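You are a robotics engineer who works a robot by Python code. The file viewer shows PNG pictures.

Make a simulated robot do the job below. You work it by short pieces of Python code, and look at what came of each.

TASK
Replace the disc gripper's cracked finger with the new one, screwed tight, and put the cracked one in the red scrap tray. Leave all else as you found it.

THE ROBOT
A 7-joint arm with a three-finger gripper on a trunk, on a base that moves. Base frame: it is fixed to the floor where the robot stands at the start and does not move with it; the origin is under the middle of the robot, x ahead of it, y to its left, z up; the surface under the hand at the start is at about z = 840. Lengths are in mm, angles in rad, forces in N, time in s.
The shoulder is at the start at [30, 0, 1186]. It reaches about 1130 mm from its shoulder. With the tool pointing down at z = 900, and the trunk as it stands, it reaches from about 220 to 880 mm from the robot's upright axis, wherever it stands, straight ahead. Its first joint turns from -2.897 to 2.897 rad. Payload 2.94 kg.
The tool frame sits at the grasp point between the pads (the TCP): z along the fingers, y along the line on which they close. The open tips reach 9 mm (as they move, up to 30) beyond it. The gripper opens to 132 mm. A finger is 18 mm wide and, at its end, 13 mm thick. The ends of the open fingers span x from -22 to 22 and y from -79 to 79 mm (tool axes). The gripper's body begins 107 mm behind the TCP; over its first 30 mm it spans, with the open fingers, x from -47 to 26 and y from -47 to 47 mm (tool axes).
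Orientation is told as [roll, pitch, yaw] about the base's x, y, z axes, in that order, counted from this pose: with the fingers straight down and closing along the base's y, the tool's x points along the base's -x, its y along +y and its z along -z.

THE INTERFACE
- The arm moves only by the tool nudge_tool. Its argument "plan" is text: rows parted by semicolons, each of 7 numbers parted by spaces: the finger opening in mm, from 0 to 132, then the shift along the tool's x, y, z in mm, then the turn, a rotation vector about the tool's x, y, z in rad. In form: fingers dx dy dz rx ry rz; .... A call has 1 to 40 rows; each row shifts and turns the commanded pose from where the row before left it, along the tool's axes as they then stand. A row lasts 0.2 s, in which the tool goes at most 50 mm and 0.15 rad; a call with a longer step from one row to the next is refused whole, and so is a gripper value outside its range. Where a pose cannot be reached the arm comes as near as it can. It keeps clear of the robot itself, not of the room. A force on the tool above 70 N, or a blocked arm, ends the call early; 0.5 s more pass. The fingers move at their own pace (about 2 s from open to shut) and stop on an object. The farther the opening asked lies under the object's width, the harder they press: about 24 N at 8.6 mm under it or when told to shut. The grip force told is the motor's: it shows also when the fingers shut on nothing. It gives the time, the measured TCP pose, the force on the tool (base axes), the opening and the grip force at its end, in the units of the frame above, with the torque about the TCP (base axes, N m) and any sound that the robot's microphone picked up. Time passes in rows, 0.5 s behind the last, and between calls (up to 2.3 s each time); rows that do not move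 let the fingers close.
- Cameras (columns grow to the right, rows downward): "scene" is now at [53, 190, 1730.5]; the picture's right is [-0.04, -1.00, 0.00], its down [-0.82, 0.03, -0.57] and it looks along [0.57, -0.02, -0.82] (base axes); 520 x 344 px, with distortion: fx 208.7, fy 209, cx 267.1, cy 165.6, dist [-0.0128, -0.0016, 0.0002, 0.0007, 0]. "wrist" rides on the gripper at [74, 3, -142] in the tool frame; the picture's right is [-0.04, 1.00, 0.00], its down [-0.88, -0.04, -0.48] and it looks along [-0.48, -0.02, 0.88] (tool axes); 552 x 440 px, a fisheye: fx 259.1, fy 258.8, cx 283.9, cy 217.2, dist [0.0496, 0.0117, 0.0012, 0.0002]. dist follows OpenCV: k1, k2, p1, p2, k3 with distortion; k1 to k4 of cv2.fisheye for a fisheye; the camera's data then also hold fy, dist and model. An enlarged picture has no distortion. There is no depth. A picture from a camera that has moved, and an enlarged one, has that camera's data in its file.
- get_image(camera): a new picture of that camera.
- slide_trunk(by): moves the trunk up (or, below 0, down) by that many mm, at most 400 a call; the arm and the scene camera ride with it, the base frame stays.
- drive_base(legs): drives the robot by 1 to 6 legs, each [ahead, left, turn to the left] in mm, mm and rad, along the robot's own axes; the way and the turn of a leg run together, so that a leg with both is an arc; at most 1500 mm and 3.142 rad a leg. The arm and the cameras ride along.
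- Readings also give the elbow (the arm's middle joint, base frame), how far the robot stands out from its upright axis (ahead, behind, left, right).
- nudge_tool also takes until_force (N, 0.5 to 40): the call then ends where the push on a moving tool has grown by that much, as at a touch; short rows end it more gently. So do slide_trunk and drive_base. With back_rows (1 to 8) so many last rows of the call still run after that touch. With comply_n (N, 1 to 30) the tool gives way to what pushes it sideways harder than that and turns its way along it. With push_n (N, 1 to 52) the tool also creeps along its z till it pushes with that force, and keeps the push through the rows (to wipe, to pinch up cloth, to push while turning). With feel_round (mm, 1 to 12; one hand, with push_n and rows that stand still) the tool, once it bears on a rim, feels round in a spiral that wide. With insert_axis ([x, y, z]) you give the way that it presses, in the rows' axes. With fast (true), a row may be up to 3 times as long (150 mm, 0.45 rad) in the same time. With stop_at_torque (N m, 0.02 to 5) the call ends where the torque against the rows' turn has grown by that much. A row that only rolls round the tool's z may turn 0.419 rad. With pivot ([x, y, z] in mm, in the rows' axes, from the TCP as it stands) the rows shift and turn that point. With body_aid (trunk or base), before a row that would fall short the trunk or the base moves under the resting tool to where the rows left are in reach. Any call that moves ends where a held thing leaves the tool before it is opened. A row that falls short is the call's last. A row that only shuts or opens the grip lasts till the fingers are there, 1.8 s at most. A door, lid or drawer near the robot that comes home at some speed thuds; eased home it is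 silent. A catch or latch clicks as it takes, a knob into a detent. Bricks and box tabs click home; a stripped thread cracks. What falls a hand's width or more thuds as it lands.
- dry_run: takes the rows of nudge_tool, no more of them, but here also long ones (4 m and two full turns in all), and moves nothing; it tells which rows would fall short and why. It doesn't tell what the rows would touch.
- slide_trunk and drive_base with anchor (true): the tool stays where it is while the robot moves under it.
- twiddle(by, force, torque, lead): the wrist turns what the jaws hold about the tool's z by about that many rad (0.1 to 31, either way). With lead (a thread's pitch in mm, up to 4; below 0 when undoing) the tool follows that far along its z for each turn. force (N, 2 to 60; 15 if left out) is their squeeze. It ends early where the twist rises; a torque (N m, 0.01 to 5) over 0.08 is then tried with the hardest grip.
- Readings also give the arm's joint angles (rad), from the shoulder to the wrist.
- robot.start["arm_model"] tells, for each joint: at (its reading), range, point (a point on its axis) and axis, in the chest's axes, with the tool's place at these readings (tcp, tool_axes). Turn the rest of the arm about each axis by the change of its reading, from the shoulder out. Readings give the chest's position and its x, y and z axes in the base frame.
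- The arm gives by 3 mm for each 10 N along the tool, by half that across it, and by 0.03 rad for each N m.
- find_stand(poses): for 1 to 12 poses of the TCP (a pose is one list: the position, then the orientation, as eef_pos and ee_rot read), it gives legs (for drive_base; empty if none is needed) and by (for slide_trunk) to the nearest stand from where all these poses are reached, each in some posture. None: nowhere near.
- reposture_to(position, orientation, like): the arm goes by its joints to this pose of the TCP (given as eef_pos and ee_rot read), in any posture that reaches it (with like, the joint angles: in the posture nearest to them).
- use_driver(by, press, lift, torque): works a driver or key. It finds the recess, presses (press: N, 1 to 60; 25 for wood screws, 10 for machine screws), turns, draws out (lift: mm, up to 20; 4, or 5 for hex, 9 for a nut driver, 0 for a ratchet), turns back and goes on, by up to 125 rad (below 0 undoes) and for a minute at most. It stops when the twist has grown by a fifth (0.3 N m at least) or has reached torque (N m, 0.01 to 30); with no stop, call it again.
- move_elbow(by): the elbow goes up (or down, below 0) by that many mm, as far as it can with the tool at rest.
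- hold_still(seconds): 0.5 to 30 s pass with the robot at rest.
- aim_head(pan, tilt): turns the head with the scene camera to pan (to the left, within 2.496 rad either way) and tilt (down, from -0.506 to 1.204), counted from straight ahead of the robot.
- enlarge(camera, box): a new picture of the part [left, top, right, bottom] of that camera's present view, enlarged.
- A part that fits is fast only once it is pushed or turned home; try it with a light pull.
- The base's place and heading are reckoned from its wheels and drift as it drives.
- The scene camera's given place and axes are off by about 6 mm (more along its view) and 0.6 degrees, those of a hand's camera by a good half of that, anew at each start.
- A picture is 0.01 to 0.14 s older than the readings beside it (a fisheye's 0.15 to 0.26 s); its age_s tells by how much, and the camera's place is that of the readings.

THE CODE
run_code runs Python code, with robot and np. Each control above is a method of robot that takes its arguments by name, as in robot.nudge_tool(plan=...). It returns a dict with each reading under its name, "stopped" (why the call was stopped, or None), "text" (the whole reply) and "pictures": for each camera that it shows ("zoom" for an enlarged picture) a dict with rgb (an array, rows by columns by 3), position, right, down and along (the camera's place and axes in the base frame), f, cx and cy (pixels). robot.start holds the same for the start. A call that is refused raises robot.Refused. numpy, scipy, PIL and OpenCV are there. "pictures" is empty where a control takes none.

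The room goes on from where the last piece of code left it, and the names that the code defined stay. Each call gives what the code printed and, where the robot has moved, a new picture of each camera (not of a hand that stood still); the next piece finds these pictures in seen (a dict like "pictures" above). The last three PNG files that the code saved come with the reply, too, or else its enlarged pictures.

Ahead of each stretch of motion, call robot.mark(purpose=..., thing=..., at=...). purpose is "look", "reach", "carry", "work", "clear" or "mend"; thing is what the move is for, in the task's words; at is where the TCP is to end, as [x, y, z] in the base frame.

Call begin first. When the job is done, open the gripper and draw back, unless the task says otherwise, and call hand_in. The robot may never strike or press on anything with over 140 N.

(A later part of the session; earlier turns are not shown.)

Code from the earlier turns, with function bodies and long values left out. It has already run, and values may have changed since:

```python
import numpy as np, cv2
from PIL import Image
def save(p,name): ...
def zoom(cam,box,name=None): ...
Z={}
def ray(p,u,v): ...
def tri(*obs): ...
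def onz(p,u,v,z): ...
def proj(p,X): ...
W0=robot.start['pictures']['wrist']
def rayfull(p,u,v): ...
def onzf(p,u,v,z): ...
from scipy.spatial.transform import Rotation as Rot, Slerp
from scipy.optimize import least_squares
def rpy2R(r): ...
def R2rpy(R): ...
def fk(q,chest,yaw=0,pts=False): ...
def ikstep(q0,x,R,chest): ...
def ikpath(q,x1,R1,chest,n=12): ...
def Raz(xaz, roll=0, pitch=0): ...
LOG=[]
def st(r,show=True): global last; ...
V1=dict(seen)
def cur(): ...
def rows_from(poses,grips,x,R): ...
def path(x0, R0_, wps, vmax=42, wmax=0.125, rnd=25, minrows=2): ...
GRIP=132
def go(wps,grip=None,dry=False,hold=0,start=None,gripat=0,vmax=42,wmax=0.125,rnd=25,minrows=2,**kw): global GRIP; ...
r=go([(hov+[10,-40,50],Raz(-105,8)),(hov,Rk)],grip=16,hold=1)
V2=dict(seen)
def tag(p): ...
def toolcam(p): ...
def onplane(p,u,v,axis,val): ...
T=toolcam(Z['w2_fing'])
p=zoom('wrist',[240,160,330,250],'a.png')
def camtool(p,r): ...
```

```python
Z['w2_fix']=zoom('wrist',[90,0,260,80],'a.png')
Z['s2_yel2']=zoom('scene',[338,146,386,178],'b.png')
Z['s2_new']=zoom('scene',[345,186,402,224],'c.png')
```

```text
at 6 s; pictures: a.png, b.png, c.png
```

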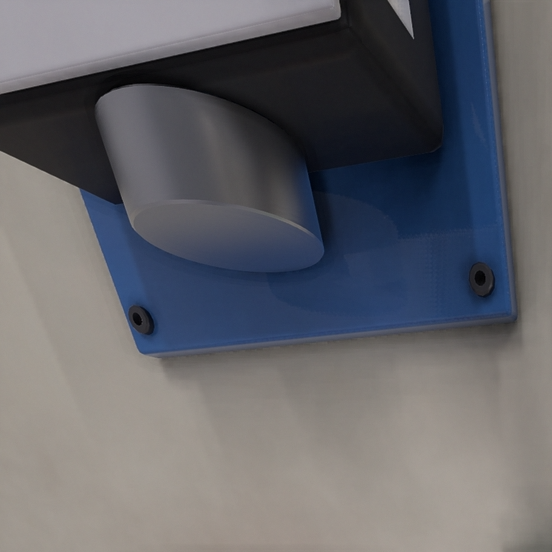

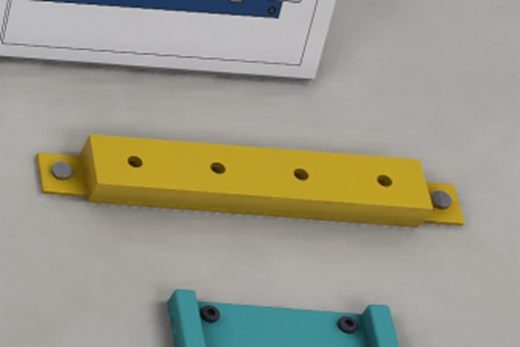

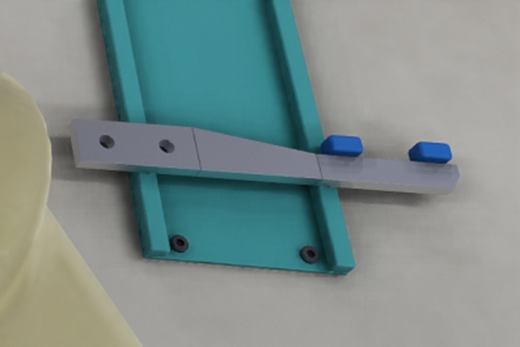

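```python
OBS={}
def ob(pic,**kw):
    for n,uv in kw.items(): OBS[(pic,n)]=uv
ob('w_key',ks1=(188,232),ks2=(336,245),ks3=(117,373),ks4=(256,384),five=(273,277))
ob('w1_key',ks1=(175,208),ks2=(351,224),ks3=(113,402),ks4=(275,416),five=(272,257))
ob('w2_key',ks1=(408,155),ks3=(130,155),ks4=(157,431),five=(339,325))
ob('s_key',ks1=(304,281),ks2=(243,275),ks3=(320,232),ks4=(260,227))
ob('s1_key',ks1=(306,233),ks2=(189,223),ks3=(326,133),ks4=(212,124),five=(248,194))
ob('s2_hand',ks1=(326,288),ks2=(241,281),ks3=(342,215),p2=(504,221))
ob('w_scr',A=(223,276),B=(367,286),h1=(523,253))
ob('w1_scr',A=(193,269),B=(357,283),h1=(531,250))
ob('w1_fix',A=(364,231),B=(428,236),h1=(497,223),h3=(479,449),C=(365,427),D=(422,431),p1=(175,163))
ob('s_fix',A=(267,186),B=(229,184),h1=(187,191),h2=(93,184),h3=(205,86),h4=(115,80),C=(277,97),D=(242,95),p1=(398,266),p2=(47,239),p3=(404,129),p4=(79,104))
ob('s1_fix',A=(283,197),B=(242,195),h1=(197,203),h2=(93,196),h3=(203,82),h4=(105,74),C=(283,94),D=(244,91),p1=(419,280),p2=(36,247),p4=(55,93))
ob('w2_fix',p2=(481,277),p4=(138,319))
ob('w_new',n1=(368,247),n2=(426,250),t1=(230,138),t2=(358,148))
ob('w1_new',n1=(402,327),n2=(455,331),t1=(267,222),t2=(384,232))
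ob('s_new',n1=(187,251),n2=(151,249),t1=(268,313),t2=(191,307),t3=(244,121),t4=(175,117),y1=(143,44),y2=(185,47),y3=(227,50),y4=(269,53),yb1=(108,49),yb2=(298,63))
ob('s2_new',n1=(167,146),n2=(107,141),t1=(310,254),t2=(180,243))
ob('w1_yel',y1=(402,304),y2=(308,297),y3=(214,291),y4=(120,285),yb1=(492,297),t3=(137,103),t4=(295,114))
ob('s1_yel',y1=(193,149),y2=(265,154),y3=(338,160),yb1=(128,156),t4=(258,281))
ob('s2_yel2',y1=(135,162),y2=(218,168),y3=(301,174),y4=(384,180),yb1=(61,170),yb2=(441,199),t3=(348,324),t4=(210,314))
def camR(p): return np.array([p['right'],p['down'],p['along']]).T
def station(k): return k.split('_')[0]
BA={}
def corr(k,par=None):
    # corrected copy of a picture's camera data
    par=par or BA;p=Z[k] if isinstance(k,str) else k;s=station(k) if isinstance(k,str) else ('w?' if p.get('cam','w')=='w' else 's?')
    m=par['m'+s[0]];C=camR(p);pos=np.array(p['position'],float)+C@m[:3];C=C@Rot.from_rotvec(m[3:]).as_matrix()
    if s in par:
        e=par[s];pos=pos+e[:3];C=Rot.from_rotvec(e[3:]).as_matrix()@C
    if s in('w','s'):
        e=par['odo'];Rz=Rot.from_rotvec([0,0,e[2]]).as_matrix();pos=Rz@pos+[e[0],e[1],0];C=Rz@C
    q=dict(p);q['position']=pos;q['right'],q['down'],q['along']=C.T;return q
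PT={}
def bundle(extra=None,verbose=True):
    names=sorted({n for _,n in OBS});names=[n for n in names if sum(1 for k,m in OBS if m==n and True)>=2]
    sts=sorted({station(k) for k,_ in OBS});pics=sorted({k for k,_ in OBS})
    X0=[PT[n] if n in PT else tri(*[(Z[k],*OBS[(k,m)]) for k,m in OBS if m==n])[0] for n in names]
    def un(v):
        par={'mw':v[:6],'ms':v[6:12],'odo':v[12:15]}
        for i,s in enumerate(sts): par[s]=v[15+6*i:21+6*i]
        return par,dict(zip(names,v[15+6*len(sts):].reshape(-1,3)))
    def res(v,det=False):
        par,P=un(v);cs={k:corr(k,par) for k in pics};out=[];D=[]
        for (k,n),uv in OBS.items():
            if n in P:
                e=proj(cs[k],P[n])-uv;out+=list(e/1.0);D.append((round(float(np.linalg.norm(e)),1),k,n))
        if det: return D
        out+=list(par['mw']/[2.5,2.5,2.5,.005,.005,.005])+list(par['ms']/[5,5,8,.009,.009,.009])+list(par['odo']/[4,4,.008])
        for s in sts: out+=list(par[s]/[.6,.6,.6,.0015,.0015,.0015])
        for grp in (['ks1','ks2','ks3','ks4','t1','t2','t3','t4'],['y1','y2','y3','y4'],['p1','p2','p3','p4'],['h1','h2','h3','h4'],['A','B','C','D'],['n1','n2']):
            zz=np.array([P[n][2] for n in grp if n in P]);out+=list((zz-zz.mean())/.25)
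        if extra: out+=list(extra(par,P))
        return np.array(out)
    v0=np.r_[np.zeros(15+6*len(sts)),np.ravel(X0)]
    s=least_squares(res,v0,loss='soft_l1',f_scale=2,x_scale='jac');par,P=un(s.x);BA.clear();BA.update(par);PT.update(P)
    sd=np.sqrt(np.diag(np.linalg.inv(s.jac.T@s.jac)));sp,sP=un(sd)
    if verbose:
        print('worst',sorted(res(s.x,True))[::-1][:6])
        for k in par: print(k,par[k][:3],par[k][3:]*1000,'+-',sp[k][:3])
        for n in names: print(n,P[n].round(1),sP[n].round(1))
bundle()
```

```text
worst [(1.9, 'w1_yel', 't4'), (1.2, 'w1_key', 'ks3'), (1.2, 's_fix', 'h1'), (1.1, 's2_yel2', 't4'), (1.1, 's2_hand', 'ks1'), (1.1, 's1_key', 'five')]
mw [-0.3   -2.174 -1.367] [ 7.88  -3.153 -0.027] +- [1.044 1.531 2.423]
ms [1.604 3.718 0.93 ] [ 7.512 -1.917 -6.504] +- [2.561 2.942 3.681]
odo [ 0.335  0.387 -0.   ] [] +- [1.253 1.508 0.002]
s [ 0.14   0.099 -0.118] [ 0.967 -0.499  0.692] +- [0.576 0.578 0.566]
s1 [-0.079 -0.     0.142] [-0.076  0.072  0.032] +- [0.555 0.56  0.539]
s2 [-0.1   -0.12  -0.056] [-0.947  0.23  -0.547] +- [0.555 0.569 0.539]
w [-0.133 -0.09   1.122] [ 1.335  0.322 -0.337] +- [0.574 0.574 0.664]
w1 [ 0.052  0.184 -0.769] [-1.667  0.148  0.153] +- [0.562 0.575 0.61 ]
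w2 [ 0.12  -0.071 -0.14 ] [-0.105  0.034  0.036] +- [0.595 0.594 0.587]
A [624.5 187.  914.8] [1.2 1.  3.1]
B [628.  216.7 914.5] [1.2 1.  3.1]
C [714.5 176.5 914.6] [1.6 1.3 3.1]
D [718.  206.2 914.6] [1.6 1.3 3.1]
five [594.5 511.8 856.9] [1.3 1.6 3.3]
h1 [624.1 249.1 910.1] [1.1 0.9 3.1]
h2 [632.8 324.2 910.1] [1.4 1.1 3.1]
h3 [730.4 236.3 910.1] [1.6 1.3 3.1]
h4 [739.7 311.9 910.1] [1.8 1.4 3.1]
ks1 [579.  484.3 845.7] [1.2 1.4 3.3]
ks2 [585.9 541.4 845.9] [1.4 1.7 3.3]
ks3 [632.3 477.9 845.9] [1.3 1.4 3.3]
ks4 [639.3 535.  845.8] [1.5 1.8 3.3]
n1 [ 578.7 -111.1  859.4] [2.1 2.1 3.3]
n2 [581.9 -81.5 859.4] [2.  2.  3.3]
p1 [586.5  82.  852.1] [1.5 1.3 3.2]
p2 [621.3 367.9 852.1] [1.1 1.1 3.1]
p4 [761.8 351.5 852.1] [1.8 1.4 3.1]
t1 [ 525.5 -172.   845.8] [2.3 2.3 3.3]
t2 [ 532.9 -109.3  845.8] [2.  2.1 3.3]
t3 [ 725.8 -195.5  845.8] [2.7 2.6 3.3]
t4 [ 732.9 -132.8  845.9] [2.5 2.4 3.3]
y1 [ 813.7 -114.7  856.5] [2.7 2.4 3.3]
y2 [ 808.9 -153.9  856.5] [2.8 2.6 3.3]
y3 [ 804.2 -193.2  856.5] [3.  2.8 3.3]
y4 [ 799.7 -232.2  856.5] [3.1 2.9 3.3]
yb1 [816.3 -81.9 847.4] [2.7 2.4 3.5]
yb2 [ 794.3 -262.3  847.3] [4.7 4.3 5.8]
at 6 s; pictures: none, as the robot has not moved
```

```python
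MP=np.array([74.2,3.2,-142.])
_al=np.array([-0.4757,-0.0223,0.8793]);_al/=np.linalg.norm(_al);_r=np.array([-0.0446,0.999,0.0005]);_r-=_al*(_r@_al);_r/=np.linalg.norm(_r)
MC=np.array([_r,np.cross(_al,_r),_al]).T
def toolpose(p):
    R=camR(p)@MC.T;R=Rot.from_matrix(R).as_matrix();return np.array(p['position'])-R@MP,R
def incam(p):
    # the picture's camera, corrected, in the tool frame
    m=BA['mw'];q=dict(p);q['position']=MP+MC@m[:3];C=MC@Rot.from_rotvec(m[3:]).as_matrix();q['right'],q['down'],q['along']=C.T;return q
print(toolpose(Z['w2_key'])[0],R2rpy(toolpose(Z['w2_key'])[1]))
T=incam(Z['w2_key'])
print('thumb pad tip',onplane(T,265,391,0,9),'joint',onplane(T,160,463,0,10))
print('finger pad tip',onplane(T,373,304,0,22),'joint',onplane(T,482,357,0,23))
T=incam(Z['w2_fing'])
print('thumb joints',[onplane(T,u,v,0,10) for u,v in [(166,132),(146,189),(121,271)]])
print('fing joints',[onplane(T,u,v,0,23) for u,v in [(355,69),(375,119),(405,190)]])
c=corr('w2_key')
for n,(u,v),z in [('long a',(337,140),856.9),('five',(339,325),856.9),('long tip',(347,536),856.9),('short tip',(151,72),856.9),('short b',(280,70),856.9),('rail',(230,107),852),('rail2',(300,487),852)]:
    print(n,onz(c,u,v,z))
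```

```text
[584.492 515.504 936.789] [-0.175  0.003  1.462]
thumb pad tip [ 9.  -7.8 30.6] joint [ 10.  -20.6   3.8]
finger pad tip [22.   8.8 30.1] joint [23.  21.4  3.4]
thumb joints [array([ 10. , -20.7,   3.5]), array([ 10. , -21.6, -22.4]), array([ 10. , -21.9, -48.9])]
fing joints [array([23. , 21.3,  3.4]), array([ 23. ,  21.7, -22.9]), array([ 23. ,  22.5, -49.1])]
long a [589.8 478.2 856.9]
five [594.3 511.9 856.9]
long tip [599.2 557.  856.9]
short tip [621.1 462.6 856.9]
short b [598.  465.3 856.9]
rail [609.3 470.9 852. ]
rail2 [608.6 547.5 852. ]
at 6 s; pictures: none, as the robot has not moved
```

```python
def here():
    p=robot.get_image(camera='wrist')['pictures']['wrist'];return toolpose(p)
Rk=Raz(-96.8,12)
K=np.array([594.3,511.7,854.4])
g1=K-23.8*Rk[:,2]-0.5*Rk[:,1]
robot.mark(purpose='reach',thing='hex key',at=list(g1))
r=go([(g1-14*Rk[:,2],Rk)],grip=12,start=here(),vmax=25,hold=1)
print(here()[0],g1-14*Rk[:,2])
Z['w3_key']=zoom('wrist',[225,85,345,205],'a.png')
```

```text
t 7.5 stopped None pos [587.4, 515.7, 889.3] rot [-0.207, -0.001, 1.452] F [0.0, -1.0, 0.4] M [-0.02, 0.02, 0.03] w 12.6 gf 0.1 q [-0.782, 0.391, 0.503, 1.756, -0.438, 0.387, -0.272]
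  rows 5 err [ 0.418  3.127 -2.178] [ 0.001  0.002 -0.   ]
[586.842 514.537 890.602] [586.982 512.573 891.478]
at 8 s; pictures: scene, wrist, a.png
```

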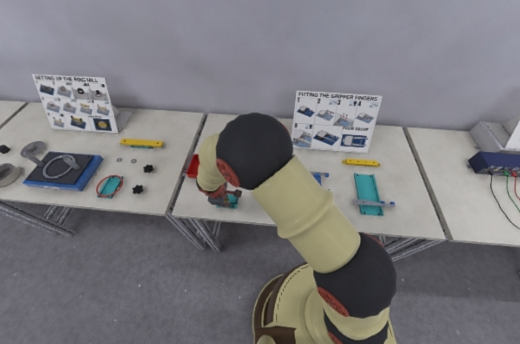

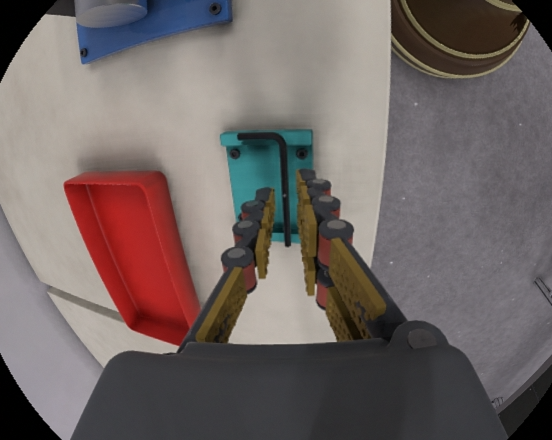

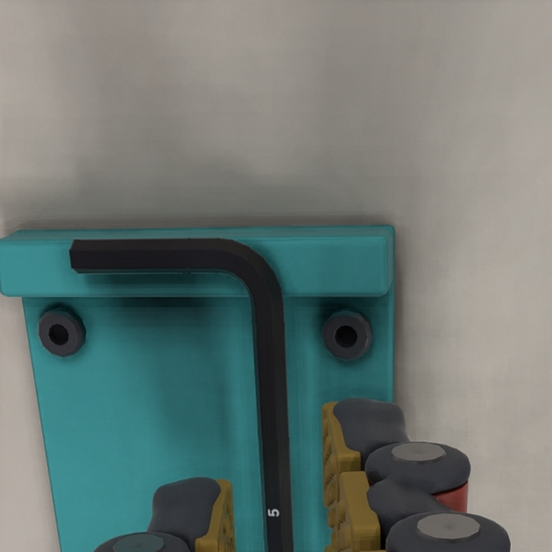

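```python
Z['w3_key2']=zoom('wrist',[215,125,340,250],'a.png')
Z['w3_fix']=zoom('wrist',[70,0,240,70],'b.png')
```

```text
at 8 s; pictures: a.png, b.png
```

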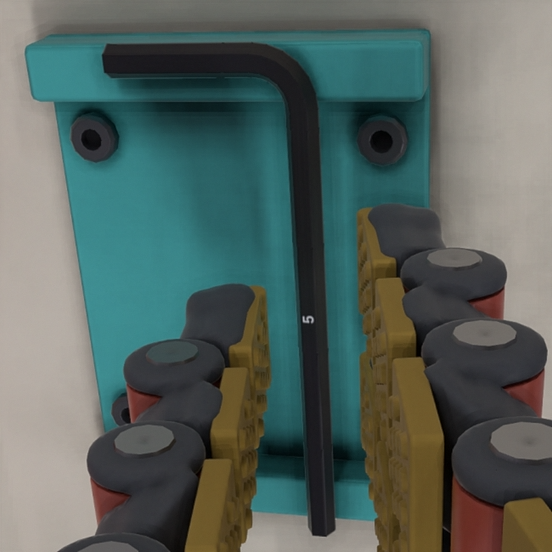

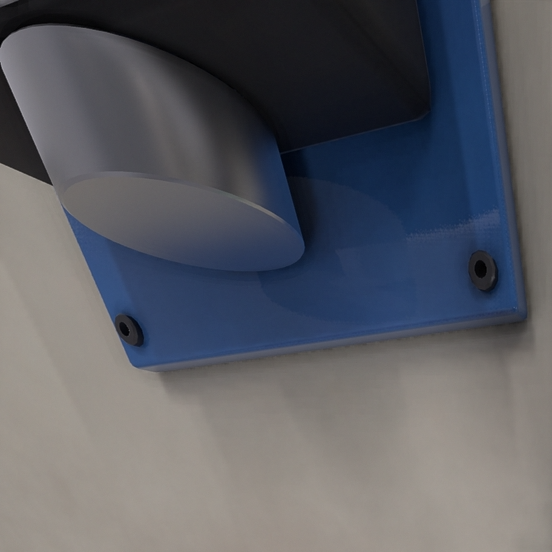

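```python
ob('w3_key2',ks1=(381,140),ks3=(91,138),five=(308,319))
ob('w3_fix',p2=(480,269),p4=(124,329))
def extra(par,P):
    m=par['mw'];out=[]
    q=dict(Z['w2_key']);q['position']=MP+MC@m[:3];C=MC@Rot.from_rotvec(m[3:]).as_matrix();q['right'],q['down'],q['along']=C.T
    def op(u,v,x):
        o,d=ray(q,u,v);return o+d*(x-o[0])/d[0]
    a=op(265,391,9);b=op(373,304,22)
    return [(a[1]+b[1])/2/0.3,((a[2]+b[2])/2-30)/1.5]
bundle(extra)
def truepose(k):
    c=corr(k);m=BA['mw'];Ct=MC@Rot.from_rotvec(m[3:]).as_matrix();R=Rot.from_matrix(camR(c)@Ct.T).as_matrix();return c['position']-R@(MP+MC@m[:3]),R
x,R=truepose('w3_key2');print(x,R2rpy(R));print('key axis in tool',R.T@(PT['five']-[0,0,2.5]-x))
```

```text
worst [(1.9, 'w1_yel', 't4'), (1.4, 'w1_key', 'ks3'), (1.2, 's_fix', 'h1'), (1.2, 's2_hand', 'ks1'), (1.2, 's1_key', 'five'), (1.1, 'w2_fix', 'p2')]
mw [-0.638 -2.197 -1.199] [ 6.889 -3.956  1.605] +- [0.416 0.783 2.245]
ms [ 0.6    4.411 -2.036] [ 8.185 -0.892 -4.902] +- [2.449 2.692 2.549]
odo [-0.437 -0.02  -0.   ] [] +- [1.183 1.31  0.001]
s [ 0.119  0.09  -0.133] [ 0.881 -0.36   0.691] +- [0.574 0.576 0.564]
s1 [-0.086  0.009  0.171] [-0.046  0.007  0.017] +- [0.555 0.56  0.539]
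s2 [-0.088 -0.106 -0.061] [-0.898  0.145 -0.579] +- [0.554 0.568 0.539]
w [-0.129 -0.09   1.065] [ 1.329  0.32  -0.354] +- [0.572 0.573 0.641]
w1 [ 0.199  0.221 -0.694] [-1.552  0.002  0.032] +- [0.543 0.556 0.571]
w2 [ 0.31   0.397 -0.937] [0.53  0.154 0.324] +- [0.474 0.509 0.568]
w3 [-0.325 -0.546  0.643] [-0.63  -0.002 -0.264] +- [0.472 0.512 0.584]
A [624.9 186.5 912.8] [1.  0.7 2.8]
B [628.5 216.3 912.6] [1.  0.6 2.8]
C [715.4 175.8 912.7] [1.3 0.9 2.8]
D [719.  205.6 912.7] [1.3 0.8 2.8]
five [595.5 513.2 854.5] [0.9 1.1 3. ]
h1 [624.7 248.9 908.1] [0.9 0.6 2.8]
h2 [633.6 324.4 908.1] [1.2 0.8 2.8]
h3 [731.6 235.9 908.1] [1.3 0.8 2.8]
h4 [741.1 311.9 908.1] [1.5 0.9 2.8]
ks1 [579.9 485.4 843.4] [0.8 1.  2.9]
ks2 [586.9 542.8 843.5] [0.9 1.2 2.9]
ks3 [633.4 478.9 843.5] [0.9 1.  2.9]
ks4 [640.6 536.4 843.5] [1.  1.2 2.9]
n1 [ 578.4 -113.1  857. ] [1.7 1.7 3. ]
n2 [581.7 -83.3 857.1] [1.6 1.5 3. ]
p1 [586.7  80.9 849.5] [1.3 1.  2.8]
p2 [622.4 368.5 849.5] [0.9 0.7 2.8]
p4 [763.6 351.5 849.5] [1.4 0.9 2.8]
t1 [ 524.9 -174.2  843.4] [1.9 1.8 2.9]
t2 [ 532.4 -111.2  843.4] [1.7 1.6 2.9]
t3 [ 726.2 -198.3  843.4] [2.2 2.1 2.9]
t4 [ 733.4 -135.3  843.5] [2.  1.8 2.9]
y1 [ 814.6 -117.2  854.4] [2.1 1.9 3. ]
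y2 [ 809.7 -156.6  854.4] [2.2 2.  3. ]
y3 [ 804.9 -196.1  854.4] [2.3 2.2 3. ]
y4 [ 800.3 -235.3  854.3] [2.4 2.3 3. ]
yb1 [817.3 -84.3 845.2] [2.2 1.9 3.2]
yb2 [ 794.9 -265.6  844.9] [4.2 3.9 5.7]
[586.537 513.893 891.199] [-0.207  0.     1.45 ]
key axis in tool [-0.4   -0.712 40.222]
at 8 s; pictures: none, as the robot has not moved
```

```python
def rel(plan,**kw):
    global GRIP
    r=st(robot.nudge_tool(plan=plan,**kw));GRIP=float(plan.split(';')[-1].split()[0]);return r
r=rel('12 -0.2 -0.3 5 0 0 0;12 -0.2 -0.3 5 0 0 0;12 0 0 3 0 0 0;12 0 0 2 0 0 0;12 0 0 1.5 0 0 0;12 0 0 1 0 0 0',until_force=3)
print(r['text']);print(here()[0])
Z['w4_key']=zoom('wrist',[215,125,340,250],'a.png')
```

```text
t 9.2 stopped None pos [592.5, 516.1, 874.3] rot [-0.207, -0.001, 1.452] F [-0.1, 0.0, -0.3] M [0.01, -0.02, -0.03] w 12.6 gf 0.2 q [-0.775, 0.421, 0.517, 1.733, -0.459, 0.368, -0.255]
time_s: 9.2
eef_pos: [592.5, 516.1, 874.3]
ee_rot: [-0.207, -0.001, 1.452]
contact_force: [-0.1, 0.0, -0.3]
moment: [0.01, -0.02, -0.03]
grip_width: 12.6
grasp_force: 0.2
joint angles: [-0.775, 0.421, 0.517, 1.733, -0.459, 0.368, -0.255]
elbow: [375.7, 359.7, 1490.9]
joints allow a turn about the tool's z of: [3.316, -2.793]
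trunk travel left (down, up): [-250.0, 290.0]
robot x, y, heading: [129.6, 152.6, -0.006]
stands out: [487.0, 296.0, 430.0, 270.0]
chest position: [135.6, 158.7, 1185.1]
chest axes: [[1.0, -0.0012, -0.0037], [0.0011, 1.0, -0.004], [0.0037, 0.004, 1.0]]
head pan, tilt: [-0.035, 0.96]
[592.732 514.297 874.579]
at 9 s; pictures: scene, wrist, a.png
```

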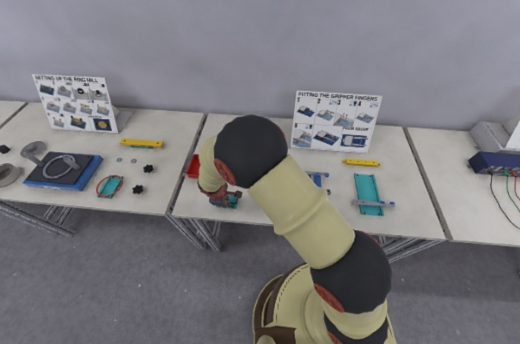

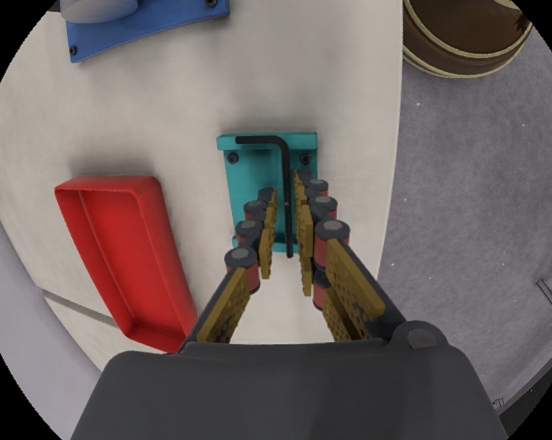

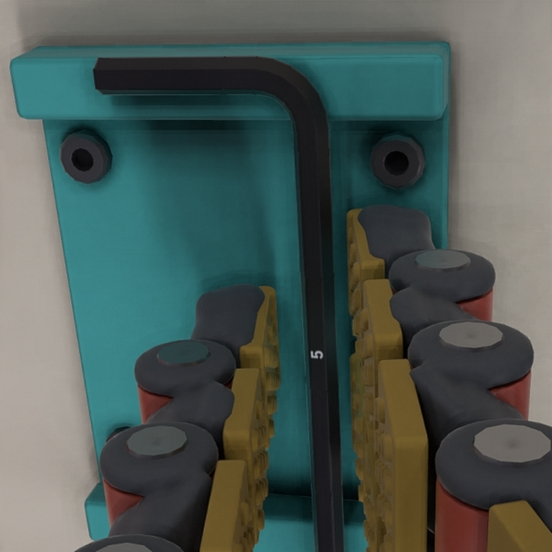

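```python
ob('w4_key',ks1=(396,162),ks3=(82,159),five=(317,354))
bundle(extra,verbose=False)
x,R=truepose('w4_key');print(x,R2rpy(R));print('key axis in tool',R.T@(PT['five']-[0,0,2.5]-x),PT['five'],PT['ks1'],BA['mw'])
T=incam(Z['w4_key']);print(onplane(T,274,288,0,9),onplane(T,348,211,0,22))
Z['s4']=zoom('scene',[200,180,250,215],'a.png')
```

```text
[591.917 514.107 874.835] [-0.206  0.     1.451]
key axis in tool [-0.016  0.826 24.043] [596.006 513.624 853.633] [580.442 485.796 842.567] [-0.555 -2.316 -1.102  0.006 -0.004  0.002]
[ 9.  -6.5 29.6] [22.   6.4 29.1]
at 9 s; pictures: a.png
```

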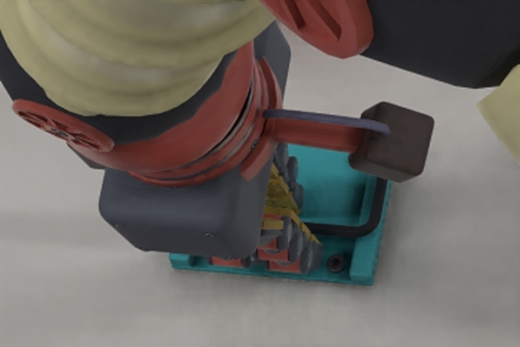

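```python
r=rel('12 0 0.4 1 0 0 0;12 0 0.3 0.8 0 0 0;12 0 0 0.7 0 0 0;12 0 0 0.7 0 0 0;12 0 0 0 0 0 0;12 0 0 0 0 0 0',until_force=2.5)
print(r['text']);print(here()[0])
Z['w5_key']=zoom('wrist',[215,125,340,250],'a.png')
```

```text
t 10.2 stopped stopped in row 3: the force on the tool changed by as much as was asked; the commanded pose now lies on the row's line, as far along as the tool got pos [592.5, 516.3, 873.9] rot [-0.207, -0.001, 1.452] F [0.3, 0.1, -0.5] M [0.01, 0.01, 0.0] w 12.6 gf 0.1 q [-0.775, 0.421, 0.518, 1.733, -0.459, 0.368, -0.255]
time_s: 10.2
eef_pos: [592.5, 516.3, 873.9]
ee_rot: [-0.207, -0.001, 1.452]
contact_force: [0.3, 0.1, -0.5]
moment: [0.01, 0.01, 0.0]
grip_width: 12.6
grasp_force: 0.1
joint angles: [-0.775, 0.421, 0.518, 1.733, -0.459, 0.368, -0.255]
elbow: [375.7, 359.7, 1490.9]
joints allow a turn about the tool's z of: [3.316, -2.793]
trunk travel left (down, up): [-250.0, 290.0]
robot x, y, heading: [129.6, 152.6, -0.006]
stands out: [487.0, 296.0, 430.0, 270.0]
chest position: [135.7, 158.8, 1185.1]
chest axes: [[1.0, -0.0011, -0.0038], [0.0011, 1.0, -0.004], [0.0038, 0.004, 1.0]]
head pan, tilt: [-0.035, 0.96]
stopped in row 3: the force on the tool changed by as much as was asked; the commanded pose now lies on the row's line, as far along as the tool got
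[592.697 514.461 874.25 ]
at 10 s; pictures: scene, wrist, a.png
```

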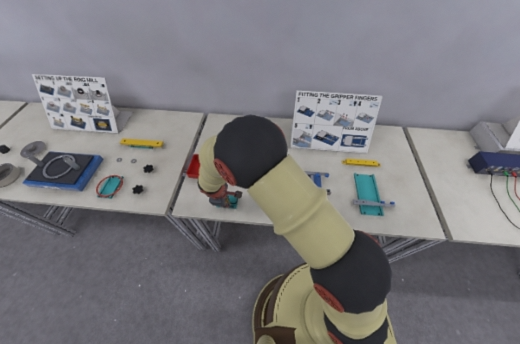

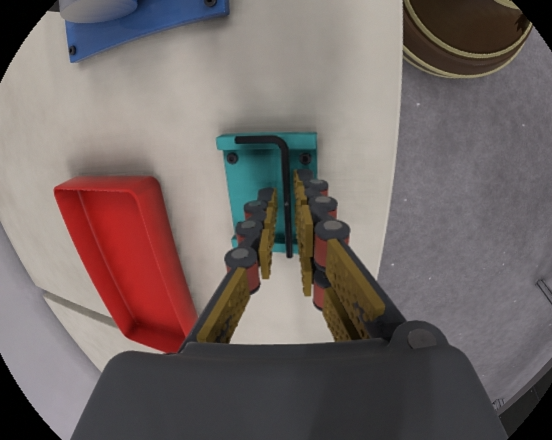

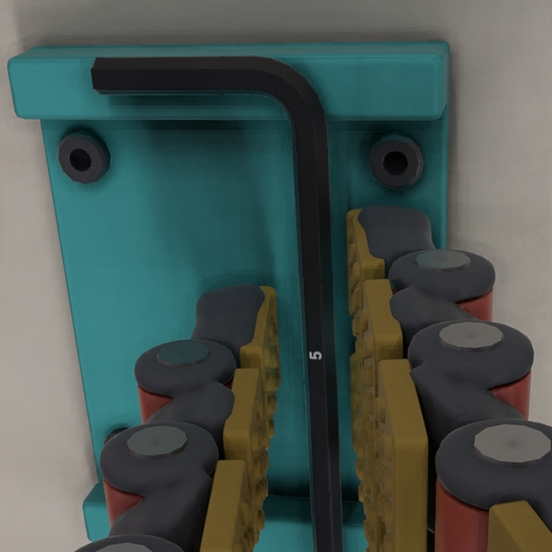

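```python
G1pose=here();G1read=cur()
r=rel('0 0 0 0 0 0 0;0 0 0 0 0 0 0;0 0 0 0 0 0 0')
Z['w6_key']=zoom('wrist',[215,125,340,250],'a.png')
```

```text
t 11.6 stopped None pos [592.4, 516.2, 874.1] rot [-0.205, 0.001, 1.452] F [-0.6, -0.2, 0.2] M [-0.01, 0.0, -0.01] w 5.7 gf 22.8 q [-0.775, 0.422, 0.517, 1.733, -0.456, 0.37, -0.258]
at 12 s; pictures: scene, wrist, a.png
```

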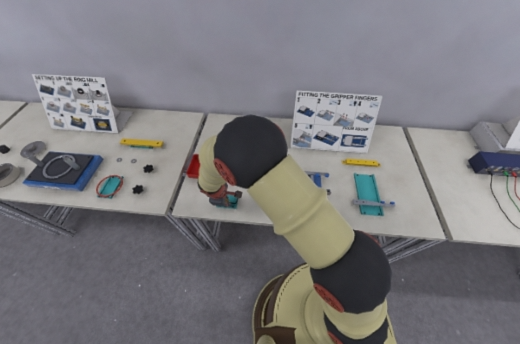

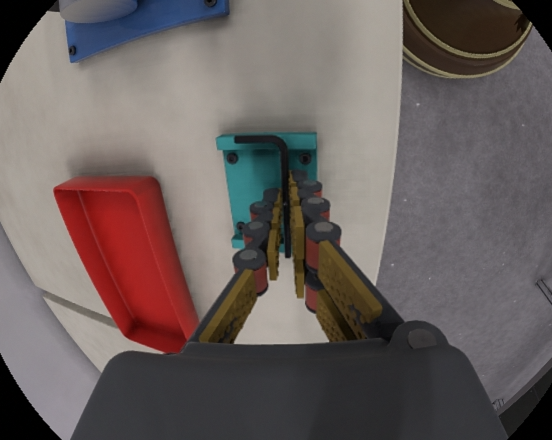

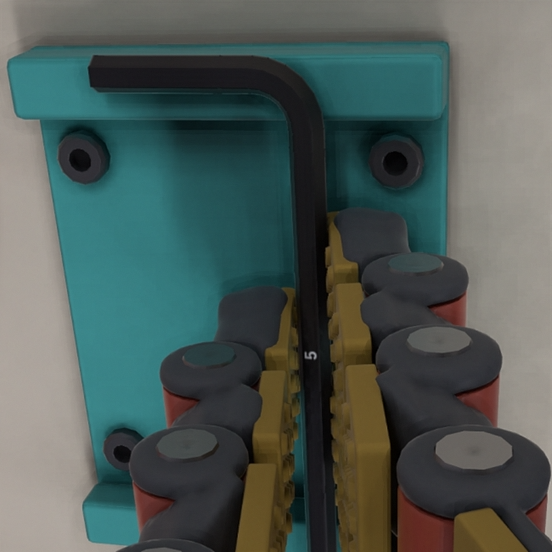

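```python
ob('w6_key',ks1=(395,163),ks3=(80,160),ks4=(121,451))
bundle(extra,verbose=False)
x,R=truepose('w6_key');T=incam(Z['w6_key']);c=corr('w6_key')
ztop=PT['five'][2]
tip=onz(c,91,73,ztop-2.5);b=onz(c,230,71,ztop-2.5);la=onz(c,310,160,ztop-2.5);lb=onz(c,315,355,ztop-2.5)
KEY1={n:R.T@(p-x) for n,p in dict(tip=tip,b=b,la=la,lb=lb).items()};print(KEY1,PT['five'],PT['y4'])
G1true=(x,R)
tipT=KEY1['tip']
Rh=Raz(83.2,-78)
print(Rh@(KEY1['tip']-KEY1['b']))
xh=PT['y4']+[0,0,32]-Rh@tipT;print(xh)
x0,Ra=here()
wps=[(x0+[0,0,45],Ra),(np.array([625,400,990]),Raz(-125,5)),(np.array([690,120,1010]),Raz(-200,-20)),(np.array([755,-200,975]),Raz(-262,-64)),(xh,Rh)]
q=np.array(last['joint angles']);ch=np.array(last['chest position'])
for w in wps:
    q,e,m=ikpath(q,w[0],w[1],ch,5);print(q,e,m)
go(wps,start=(x0,Ra),dry=True,wmax=0.13)
```

```text
{'tip': array([ 45.275, -32.827,  31.479]), 'b': array([ 45.439, -10.86 ,  26.901]), 'la': array([31.943,  0.674, 24.48 ]), 'lb': array([-1.481, -0.057, 24.588])} [596.392 513.932 853.064] [ 800.937 -237.05   853.38 ]
[ -0.108  -0.153 -22.439]
[ 771.778 -279.169  924.035]
[-0.767  0.373  0.465  1.759 -0.381  0.443 -0.348] 0.0 0.38
[-0.523  0.257  0.394  1.822 -0.133  0.636 -0.331] 0.0 0.48
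[ 0.242  0.243  0.403  1.817  0.544  0.717 -0.314] 0.0 0.62
[ 0.831  0.378  0.795  1.499  1.901  0.902 -1.076] 0.0 0.67
[ 0.857  0.586  0.897  1.294  2.312  1.102 -1.299] 0.0 0.94
30 rows every row is in reach
at 12 s; pictures: scene, wrist
```

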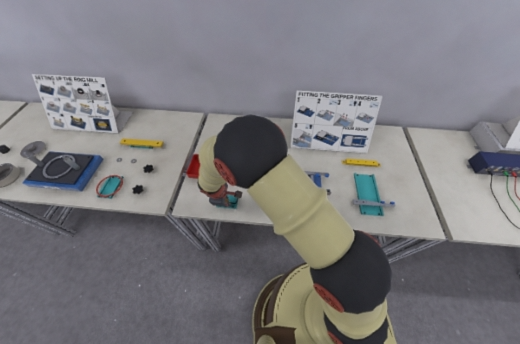

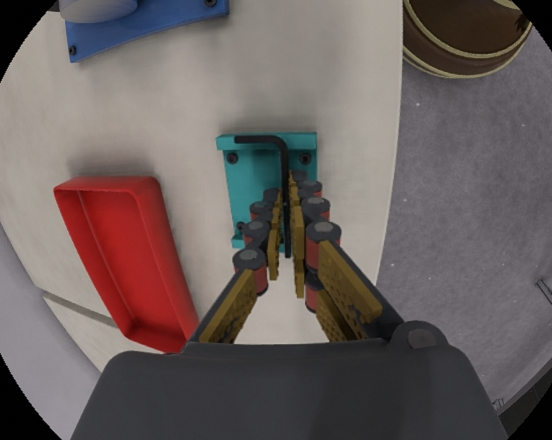

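```python
robot.mark(purpose='carry',thing='hex key',at=list(xh))
r=go(wps,start=(x0,Ra),wmax=0.13,hold=2)
print(here()[0])
Z['w7_key']=zoom('wrist',[215,125,340,250],'a.png')
```

```text
t 19.0 stopped None pos [767.9, -277.2, 923.1] rot [1.363, -0.003, -1.694] F [-0.5, 0.1, -0.5] M [-0.01, -0.02, 0.03] w 5.7 gf 22.9 q [0.855, 0.572, 0.902, 1.33, 2.33, 1.126, -1.326]
  rows 32 err [-3.878  1.969 -0.935] [-0.003 -0.001 -0.005]
[ 767.161 -278.565  924.021]
at 19 s; pictures: scene, wrist, a.png
```

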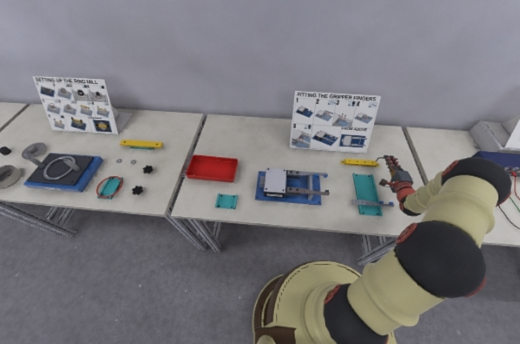

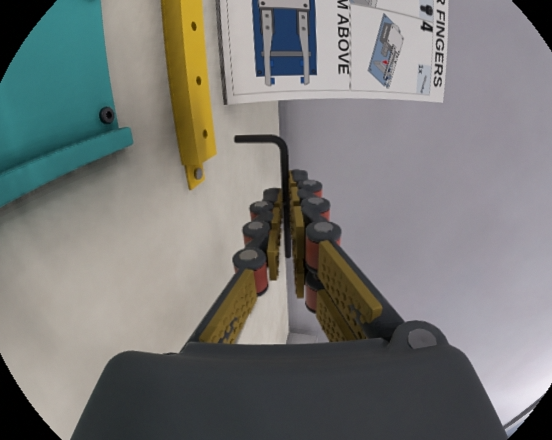

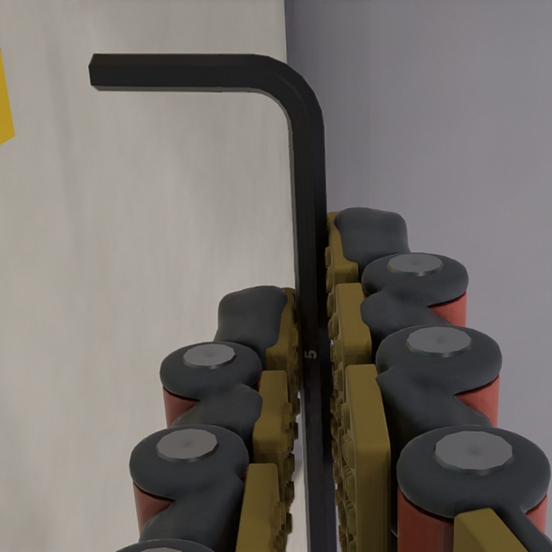

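```python
Z['w7_yel']=zoom('wrist',[160,70,280,195],'a.png')
Z['w7_yel2']=zoom('wrist',[85,0,240,150],'b.png')
Z['s7_yel']=zoom('scene',[350,145,404,181],'c.png')
```

```text
at 19 s; pictures: a.png, b.png, c.png
```

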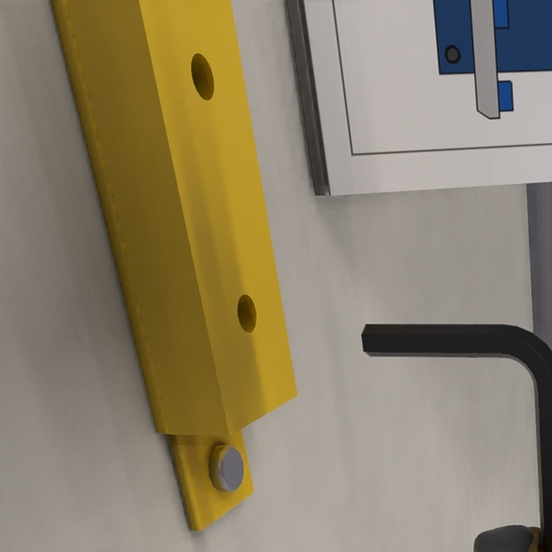

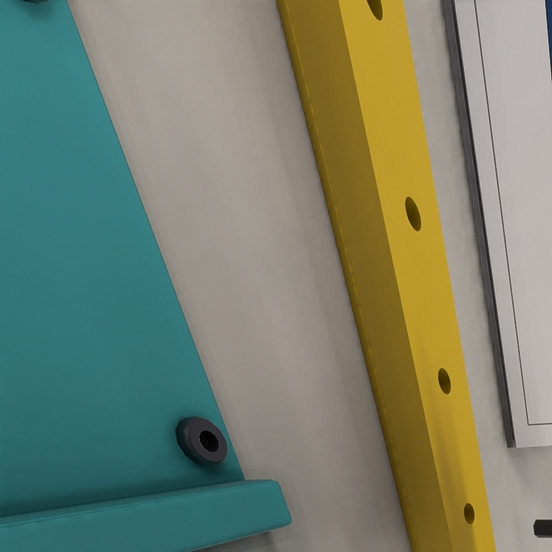

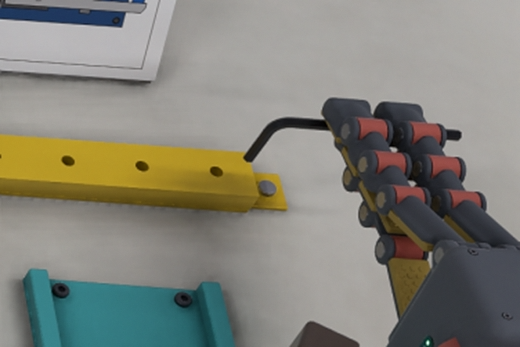

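```python
def blob(k,u,v,rad=25,frac=0.5,ch=None):
    im=Z[k]['rgb'].astype(float);g=im.mean(2) if ch is None else im[:,:,ch]
    g=cv2.GaussianBlur(g,(0,0),0.8)
    y0,y1,x0,x1=max(0,int(v)-rad),int(v)+rad+1,max(0,int(u)-rad),int(u)+rad+1
    w=g[y0:y1,x0:x1];bg=np.median(np.r_[w[0],w[-1],w[:,0],w[:,-1]]);fg=g[int(v),int(u)]
    m=(w<fg+(bg-fg)*frac).astype(np.uint8);n,lab=cv2.connectedComponents(m);m=(lab==lab[int(v)-y0,int(u)-x0]).astype(np.uint8)
    cn=max(cv2.findContours(m,cv2.RETR_EXTERNAL,cv2.CHAIN_APPROX_NONE)[0],key=len);e=cv2.fitEllipse(cn)
    return (round(e[0][0]+x0,1),round(e[0][1]+y0,1)),(round(e[1][0]+1,1),round(e[1][1]+1,1))
for k,n,u,v in [('w7_yel','y4',247,313),('w7_yel','y3',203,77),('w7_yel2','y2',413,214),('s7_yel','y4',216,171),('s7_yel','y3',142,166),('s7_yel','y2',68,160)]:
    b=blob(k,u,v,rad=30 if k[0]=='w' else 12,ch=0,frac=0.6);print(k,n,b);OBS[(k,n)]=b[0]
ob('w7_yel',yb2=(232,468),kt7=(367,339))
ob('w7_yel2',t3=(209,440))
ob('s7_yel',yb2=(267,188),t3=(184,299),t4=(61,290),kt7=(248,158))
bundle(extra)
x,R=truepose('w7_yel');print(x,R2rpy(R));print('tip in tool',R.T@(PT['kt7']-x),'was',tipT,'tip by grip',x+R@tipT)
c=corr('w7_yel');print('hole dia',38/c['f']*((PT['y4']-c['position'])@c['along']))
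```

```text
w7_yel y4 ((245.7, 313.1), (18.3, 38.1))
w7_yel y3 ((201.9, 76.5), (20.7, 47.8))
w7_yel2 y2 ((412.5, 213.6), (12.6, 35.5))
s7_yel y4 ((215.9, 171.7), (10.3, 14.3))
s7_yel y3 ((141.6, 165.9), (10.2, 14.2))
s7_yel y2 ((67.5, 160.5), (10.0, 14.0))
worst [(1.8, 'w1_yel', 't4'), (1.6, 'w6_key', 'ks4'), (1.5, 'w7_yel2', 't3'), (1.5, 's2_yel2', 't3'), (1.3, 's7_yel', 't3'), (1.3, 's1_key', 'five')]
mw [-0.794 -1.114 -4.804] [ 4.535 -1.578 -3.684] +- [0.411 0.817 0.897]
ms [ 1.404  3.083 -4.481] [ 9.165 -2.182 -9.972] +- [2.131 2.542 1.786]
odo [ 1.104 -0.11  -0.   ] [] +- [0.997 1.217 0.001]
s [-0.049  0.113  0.034] [ 0.85  -0.076  0.527] +- [0.568 0.574 0.554]
s1 [ 0.011 -0.007  0.086] [ 0.344 -0.146  0.361] +- [0.55  0.557 0.532]
s2 [-0.008 -0.021 -0.132] [-0.572 -0.047 -0.304] +- [0.548 0.561 0.538]
s7 [-0.003 -0.103  0.007] [-0.714  0.047 -0.344] +- [0.582 0.584 0.589]
w [ 0.074 -0.115  0.739] [ 1.142  0.004 -0.213] +- [0.568 0.57  0.574]
w1 [ 1.038  0.706 -0.953] [-1.268 -0.349  0.434] +- [0.661 0.57  0.555]
w2 [ 0.653  0.543 -1.31 ] [ 0.395 -0.215  0.216] +- [0.434 0.442 0.534]
w3 [ 0.16  -0.397  0.384] [-0.456 -0.391 -0.239] +- [0.395 0.409 0.454]
w4 [-0.577 -0.118  0.303] [-0.022  0.444 -0.09 ] +- [0.425 0.396 0.494]
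w6 [-0.637 -0.271  0.342] [0.129 0.306 0.555] +- [0.433 0.398 0.496]
w7 [-0.496 -0.215  0.018] [ 0.024 -0.483 -0.365] +- [0.652 0.589 0.579]
A [626.3 186.7 916.4] [0.7 0.5 1.2]
B [629.7 216.6 916.2] [0.7 0.5 1.2]
C [716.9 176.6 916.3] [0.9 0.6 1.2]
D [720.2 206.4 916.2] [0.9 0.6 1.2]
five [595.  513.2 857.8] [0.6 0.8 1.2]
h1 [625.6 249.1 911.7] [0.7 0.5 1.2]
h2 [634.1 324.7 911.7] [1.  0.7 1.3]
h3 [732.7 236.7 911.7] [1.  0.6 1.2]
h4 [741.7 312.7 911.7] [1.2 0.7 1.3]
ks1 [579.7 485.3 846.8] [0.6 0.7 1.2]
ks2 [586.3 542.7 846.9] [0.6 0.9 1.1]
ks3 [633.1 479.2 846.9] [0.7 0.7 1.1]
ks4 [640.  536.5 846.9] [0.7 0.9 1.1]
kt7 [ 792.  -235.8  887. ] [1.7 1.  1. ]
n1 [ 581.8 -113.3  860.2] [1.1 0.9 1.3]
n2 [584.8 -83.6 860.3] [1.  0.9 1.3]
p1 [588.8  80.9 852.9] [0.9 0.7 1.3]
p2 [622.8 368.6 852.9] [0.7 0.6 1.3]
p4 [764.2 352.5 852.9] [1.1 0.6 1.3]
t1 [ 528.6 -174.6  846.7] [1.1 1.  1.2]
t2 [ 535.8 -111.6  846.8] [1.  0.9 1.1]
t3 [ 730.6 -198.1  846.9] [1.3 0.8 1.1]
t4 [ 737.1 -134.7  846.9] [1.3 0.8 1.1]
y1 [ 818.5 -116.6  857.5] [1.3 0.8 1. ]
y2 [ 813.7 -155.9  857.5] [1.3 0.7 1. ]
y3 [ 809.1 -195.4  857.4] [1.4 0.8 1. ]
y4 [ 804.7 -234.9  857.3] [1.5 0.9 1. ]
yb1 [820.9 -83.4 848.4] [1.5 1.  1.6]
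yb2 [ 799.8 -265.9  847.9] [1.8 1.2 1.3]
[ 766.646 -278.827  924.101] [ 1.366 -0.003 -1.694]
tip in tool [ 45.929 -32.102  27.007] was [ 45.275 -32.827  31.479] tip by grip [ 796.159 -237.005  885.394]
hole dia 7.424283779429282
at 19 s; pictures: none, as the robot has not moved
```

```python
def draw(k,lines=(),pts=(),name='a.png',scale=2,crop=None):
    c=corr(k);im=cv2.resize(Z[k]['rgb'].astype(np.uint8),None,fx=scale,fy=scale,interpolation=cv2.INTER_CUBIC)
    f=lambda X:tuple(int(round(16*((a+.5)*scale-.5))) for a in proj(c,X))
    for L in lines:
        for a,b in zip(L[:-1],L[1:]): cv2.line(im,f(a),f(b),(0,255,0),1,cv2.LINE_AA,4)
    for p in pts: cv2.circle(im,f(p),40,(255,0,0),1,cv2.LINE_AA,4)
    if crop is not None: im=im[crop[1]*scale:crop[3]*scale,crop[0]*scale:crop[2]*scale]
    Image.fromarray(im).save(name)
def circ(c,r,n=24,a0=0): return [np.array(c)+r*np.array([np.cos(t),np.sin(t),0]) for t in a0+np.linspace(0,2*np.pi,n+1)]
x6,R6=truepose('w6_key');c=corr('w6_key');ztop=PT['five'][2]
KEY1={n:R6.T@(onz(c,u,v,ztop-2.5)-x6) for n,(u,v) in dict(tip=(91,73),b=(230,71),la=(310,160),lb=(315,355)).items()};print(KEY1,x+R@KEY1['tip'])
c=corr('w7_yel');tc=onz(c,228,436,PT['y4'][2]);print(tc,[ (z,proj(c,[tc[0],tc[1],z]).round()) for z in (836,838,840,842,844)])
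t=PT['kt7'];u=-R[:,0]
L=[[t,t+[0,0,32.8],t+[0,0,32.8]+91*u],circ(PT['y4'],3.5),circ(t,2.9)]
draw('w7_yel',L,name='a.png');draw('s7_yel',L,name='b.png',scale=3,crop=(170,70,480,240))
```

```text
{'tip': array([ 45.678, -32.683,  26.781]), 'b': array([ 45.929, -10.825,  22.225]), 'la': array([32.631,  0.685, 19.809]), 'lb': array([-0.658,  0.234, 19.86 ])} [ 791.674 -236.038  886.49 ]
[ 787.2 -253.   857.3] [(836, array([130., 434.])), (838, array([139., 434.])), (840, array([148., 434.])), (842, array([157., 434.])), (844, array([166., 435.]))]
at 19 s; pictures: a.png, b.png
```

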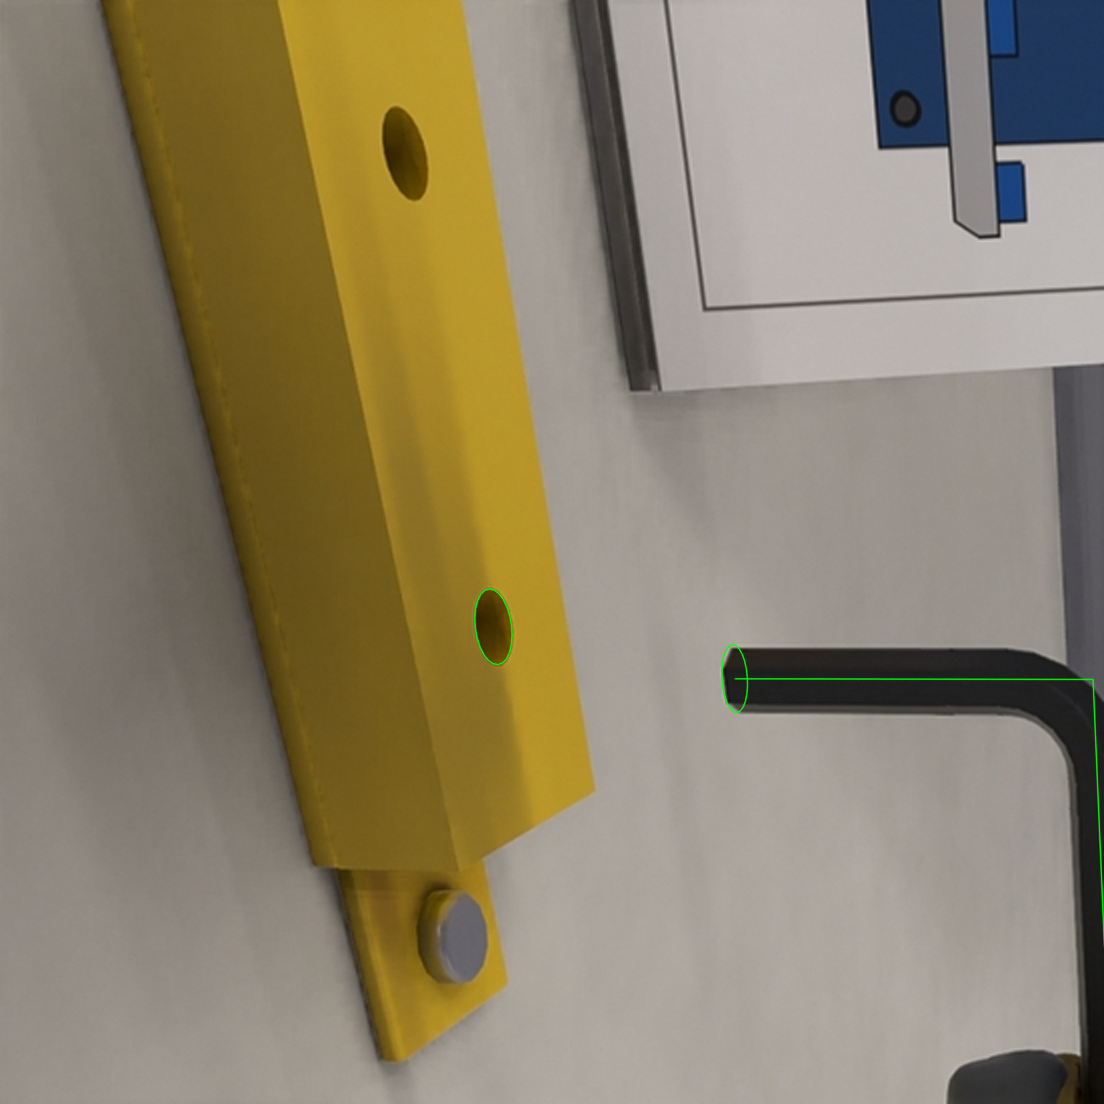

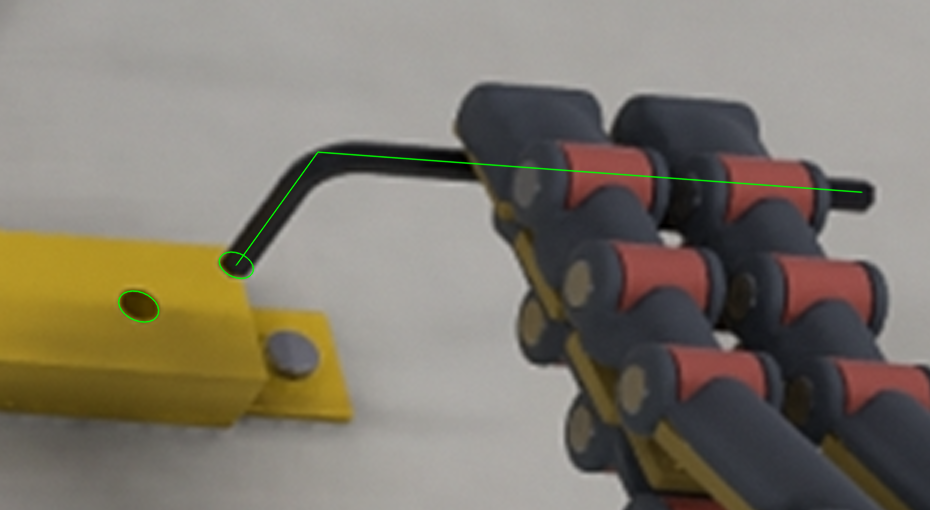

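```python
tipT=(KEY1['tip']+R.T@(PT['kt7']-x))/2
def mv(d,R,grip=None,dR=None,hold=2,**kw):
    # relative move by d (base axes) from a pose whose orientation is R
    Rn=R if dR is None else dR
    return go([(np.array(d,float),Rn)],grip=grip,start=(np.zeros(3),R),hold=hold,**kw)
d=PT['y4']+[0,0,4]-(x+R@tipT);print(d)
robot.mark(purpose='carry',thing='hex key',at=list(x+d+[0,0,-15]))
r=go([(np.array([d[0],d[1],d[2]+8]),R),(d,R)],start=(np.zeros(3),R),vmax=12,rnd=6,hold=2)
Z['w8_yel']=zoom('wrist',[190,70,300,180],'a.png')
Z['s8_yel']=zoom('scene',[350,145,404,181],'b.png')
Z['w8_yel2']=zoom('wrist',[105,0,260,150],'c.png')
```

```text
[ 12.829   0.995 -25.462]
t 20.2 stopped None pos [783.4, -277.2, 896.8] rot [1.366, -0.003, -1.697] F [0.0, -0.8, -0.9] M [0.0, -0.03, 0.01] w 5.7 gf 22.2 q [0.836, 0.646, 0.897, 1.267, 2.353, 1.126, -1.337]
  rows 6 err [ 770.571 -278.195  922.262] [ 0.    -0.    -0.003]
at 20 s; pictures: scene, wrist, a.png, b.png, c.png
```

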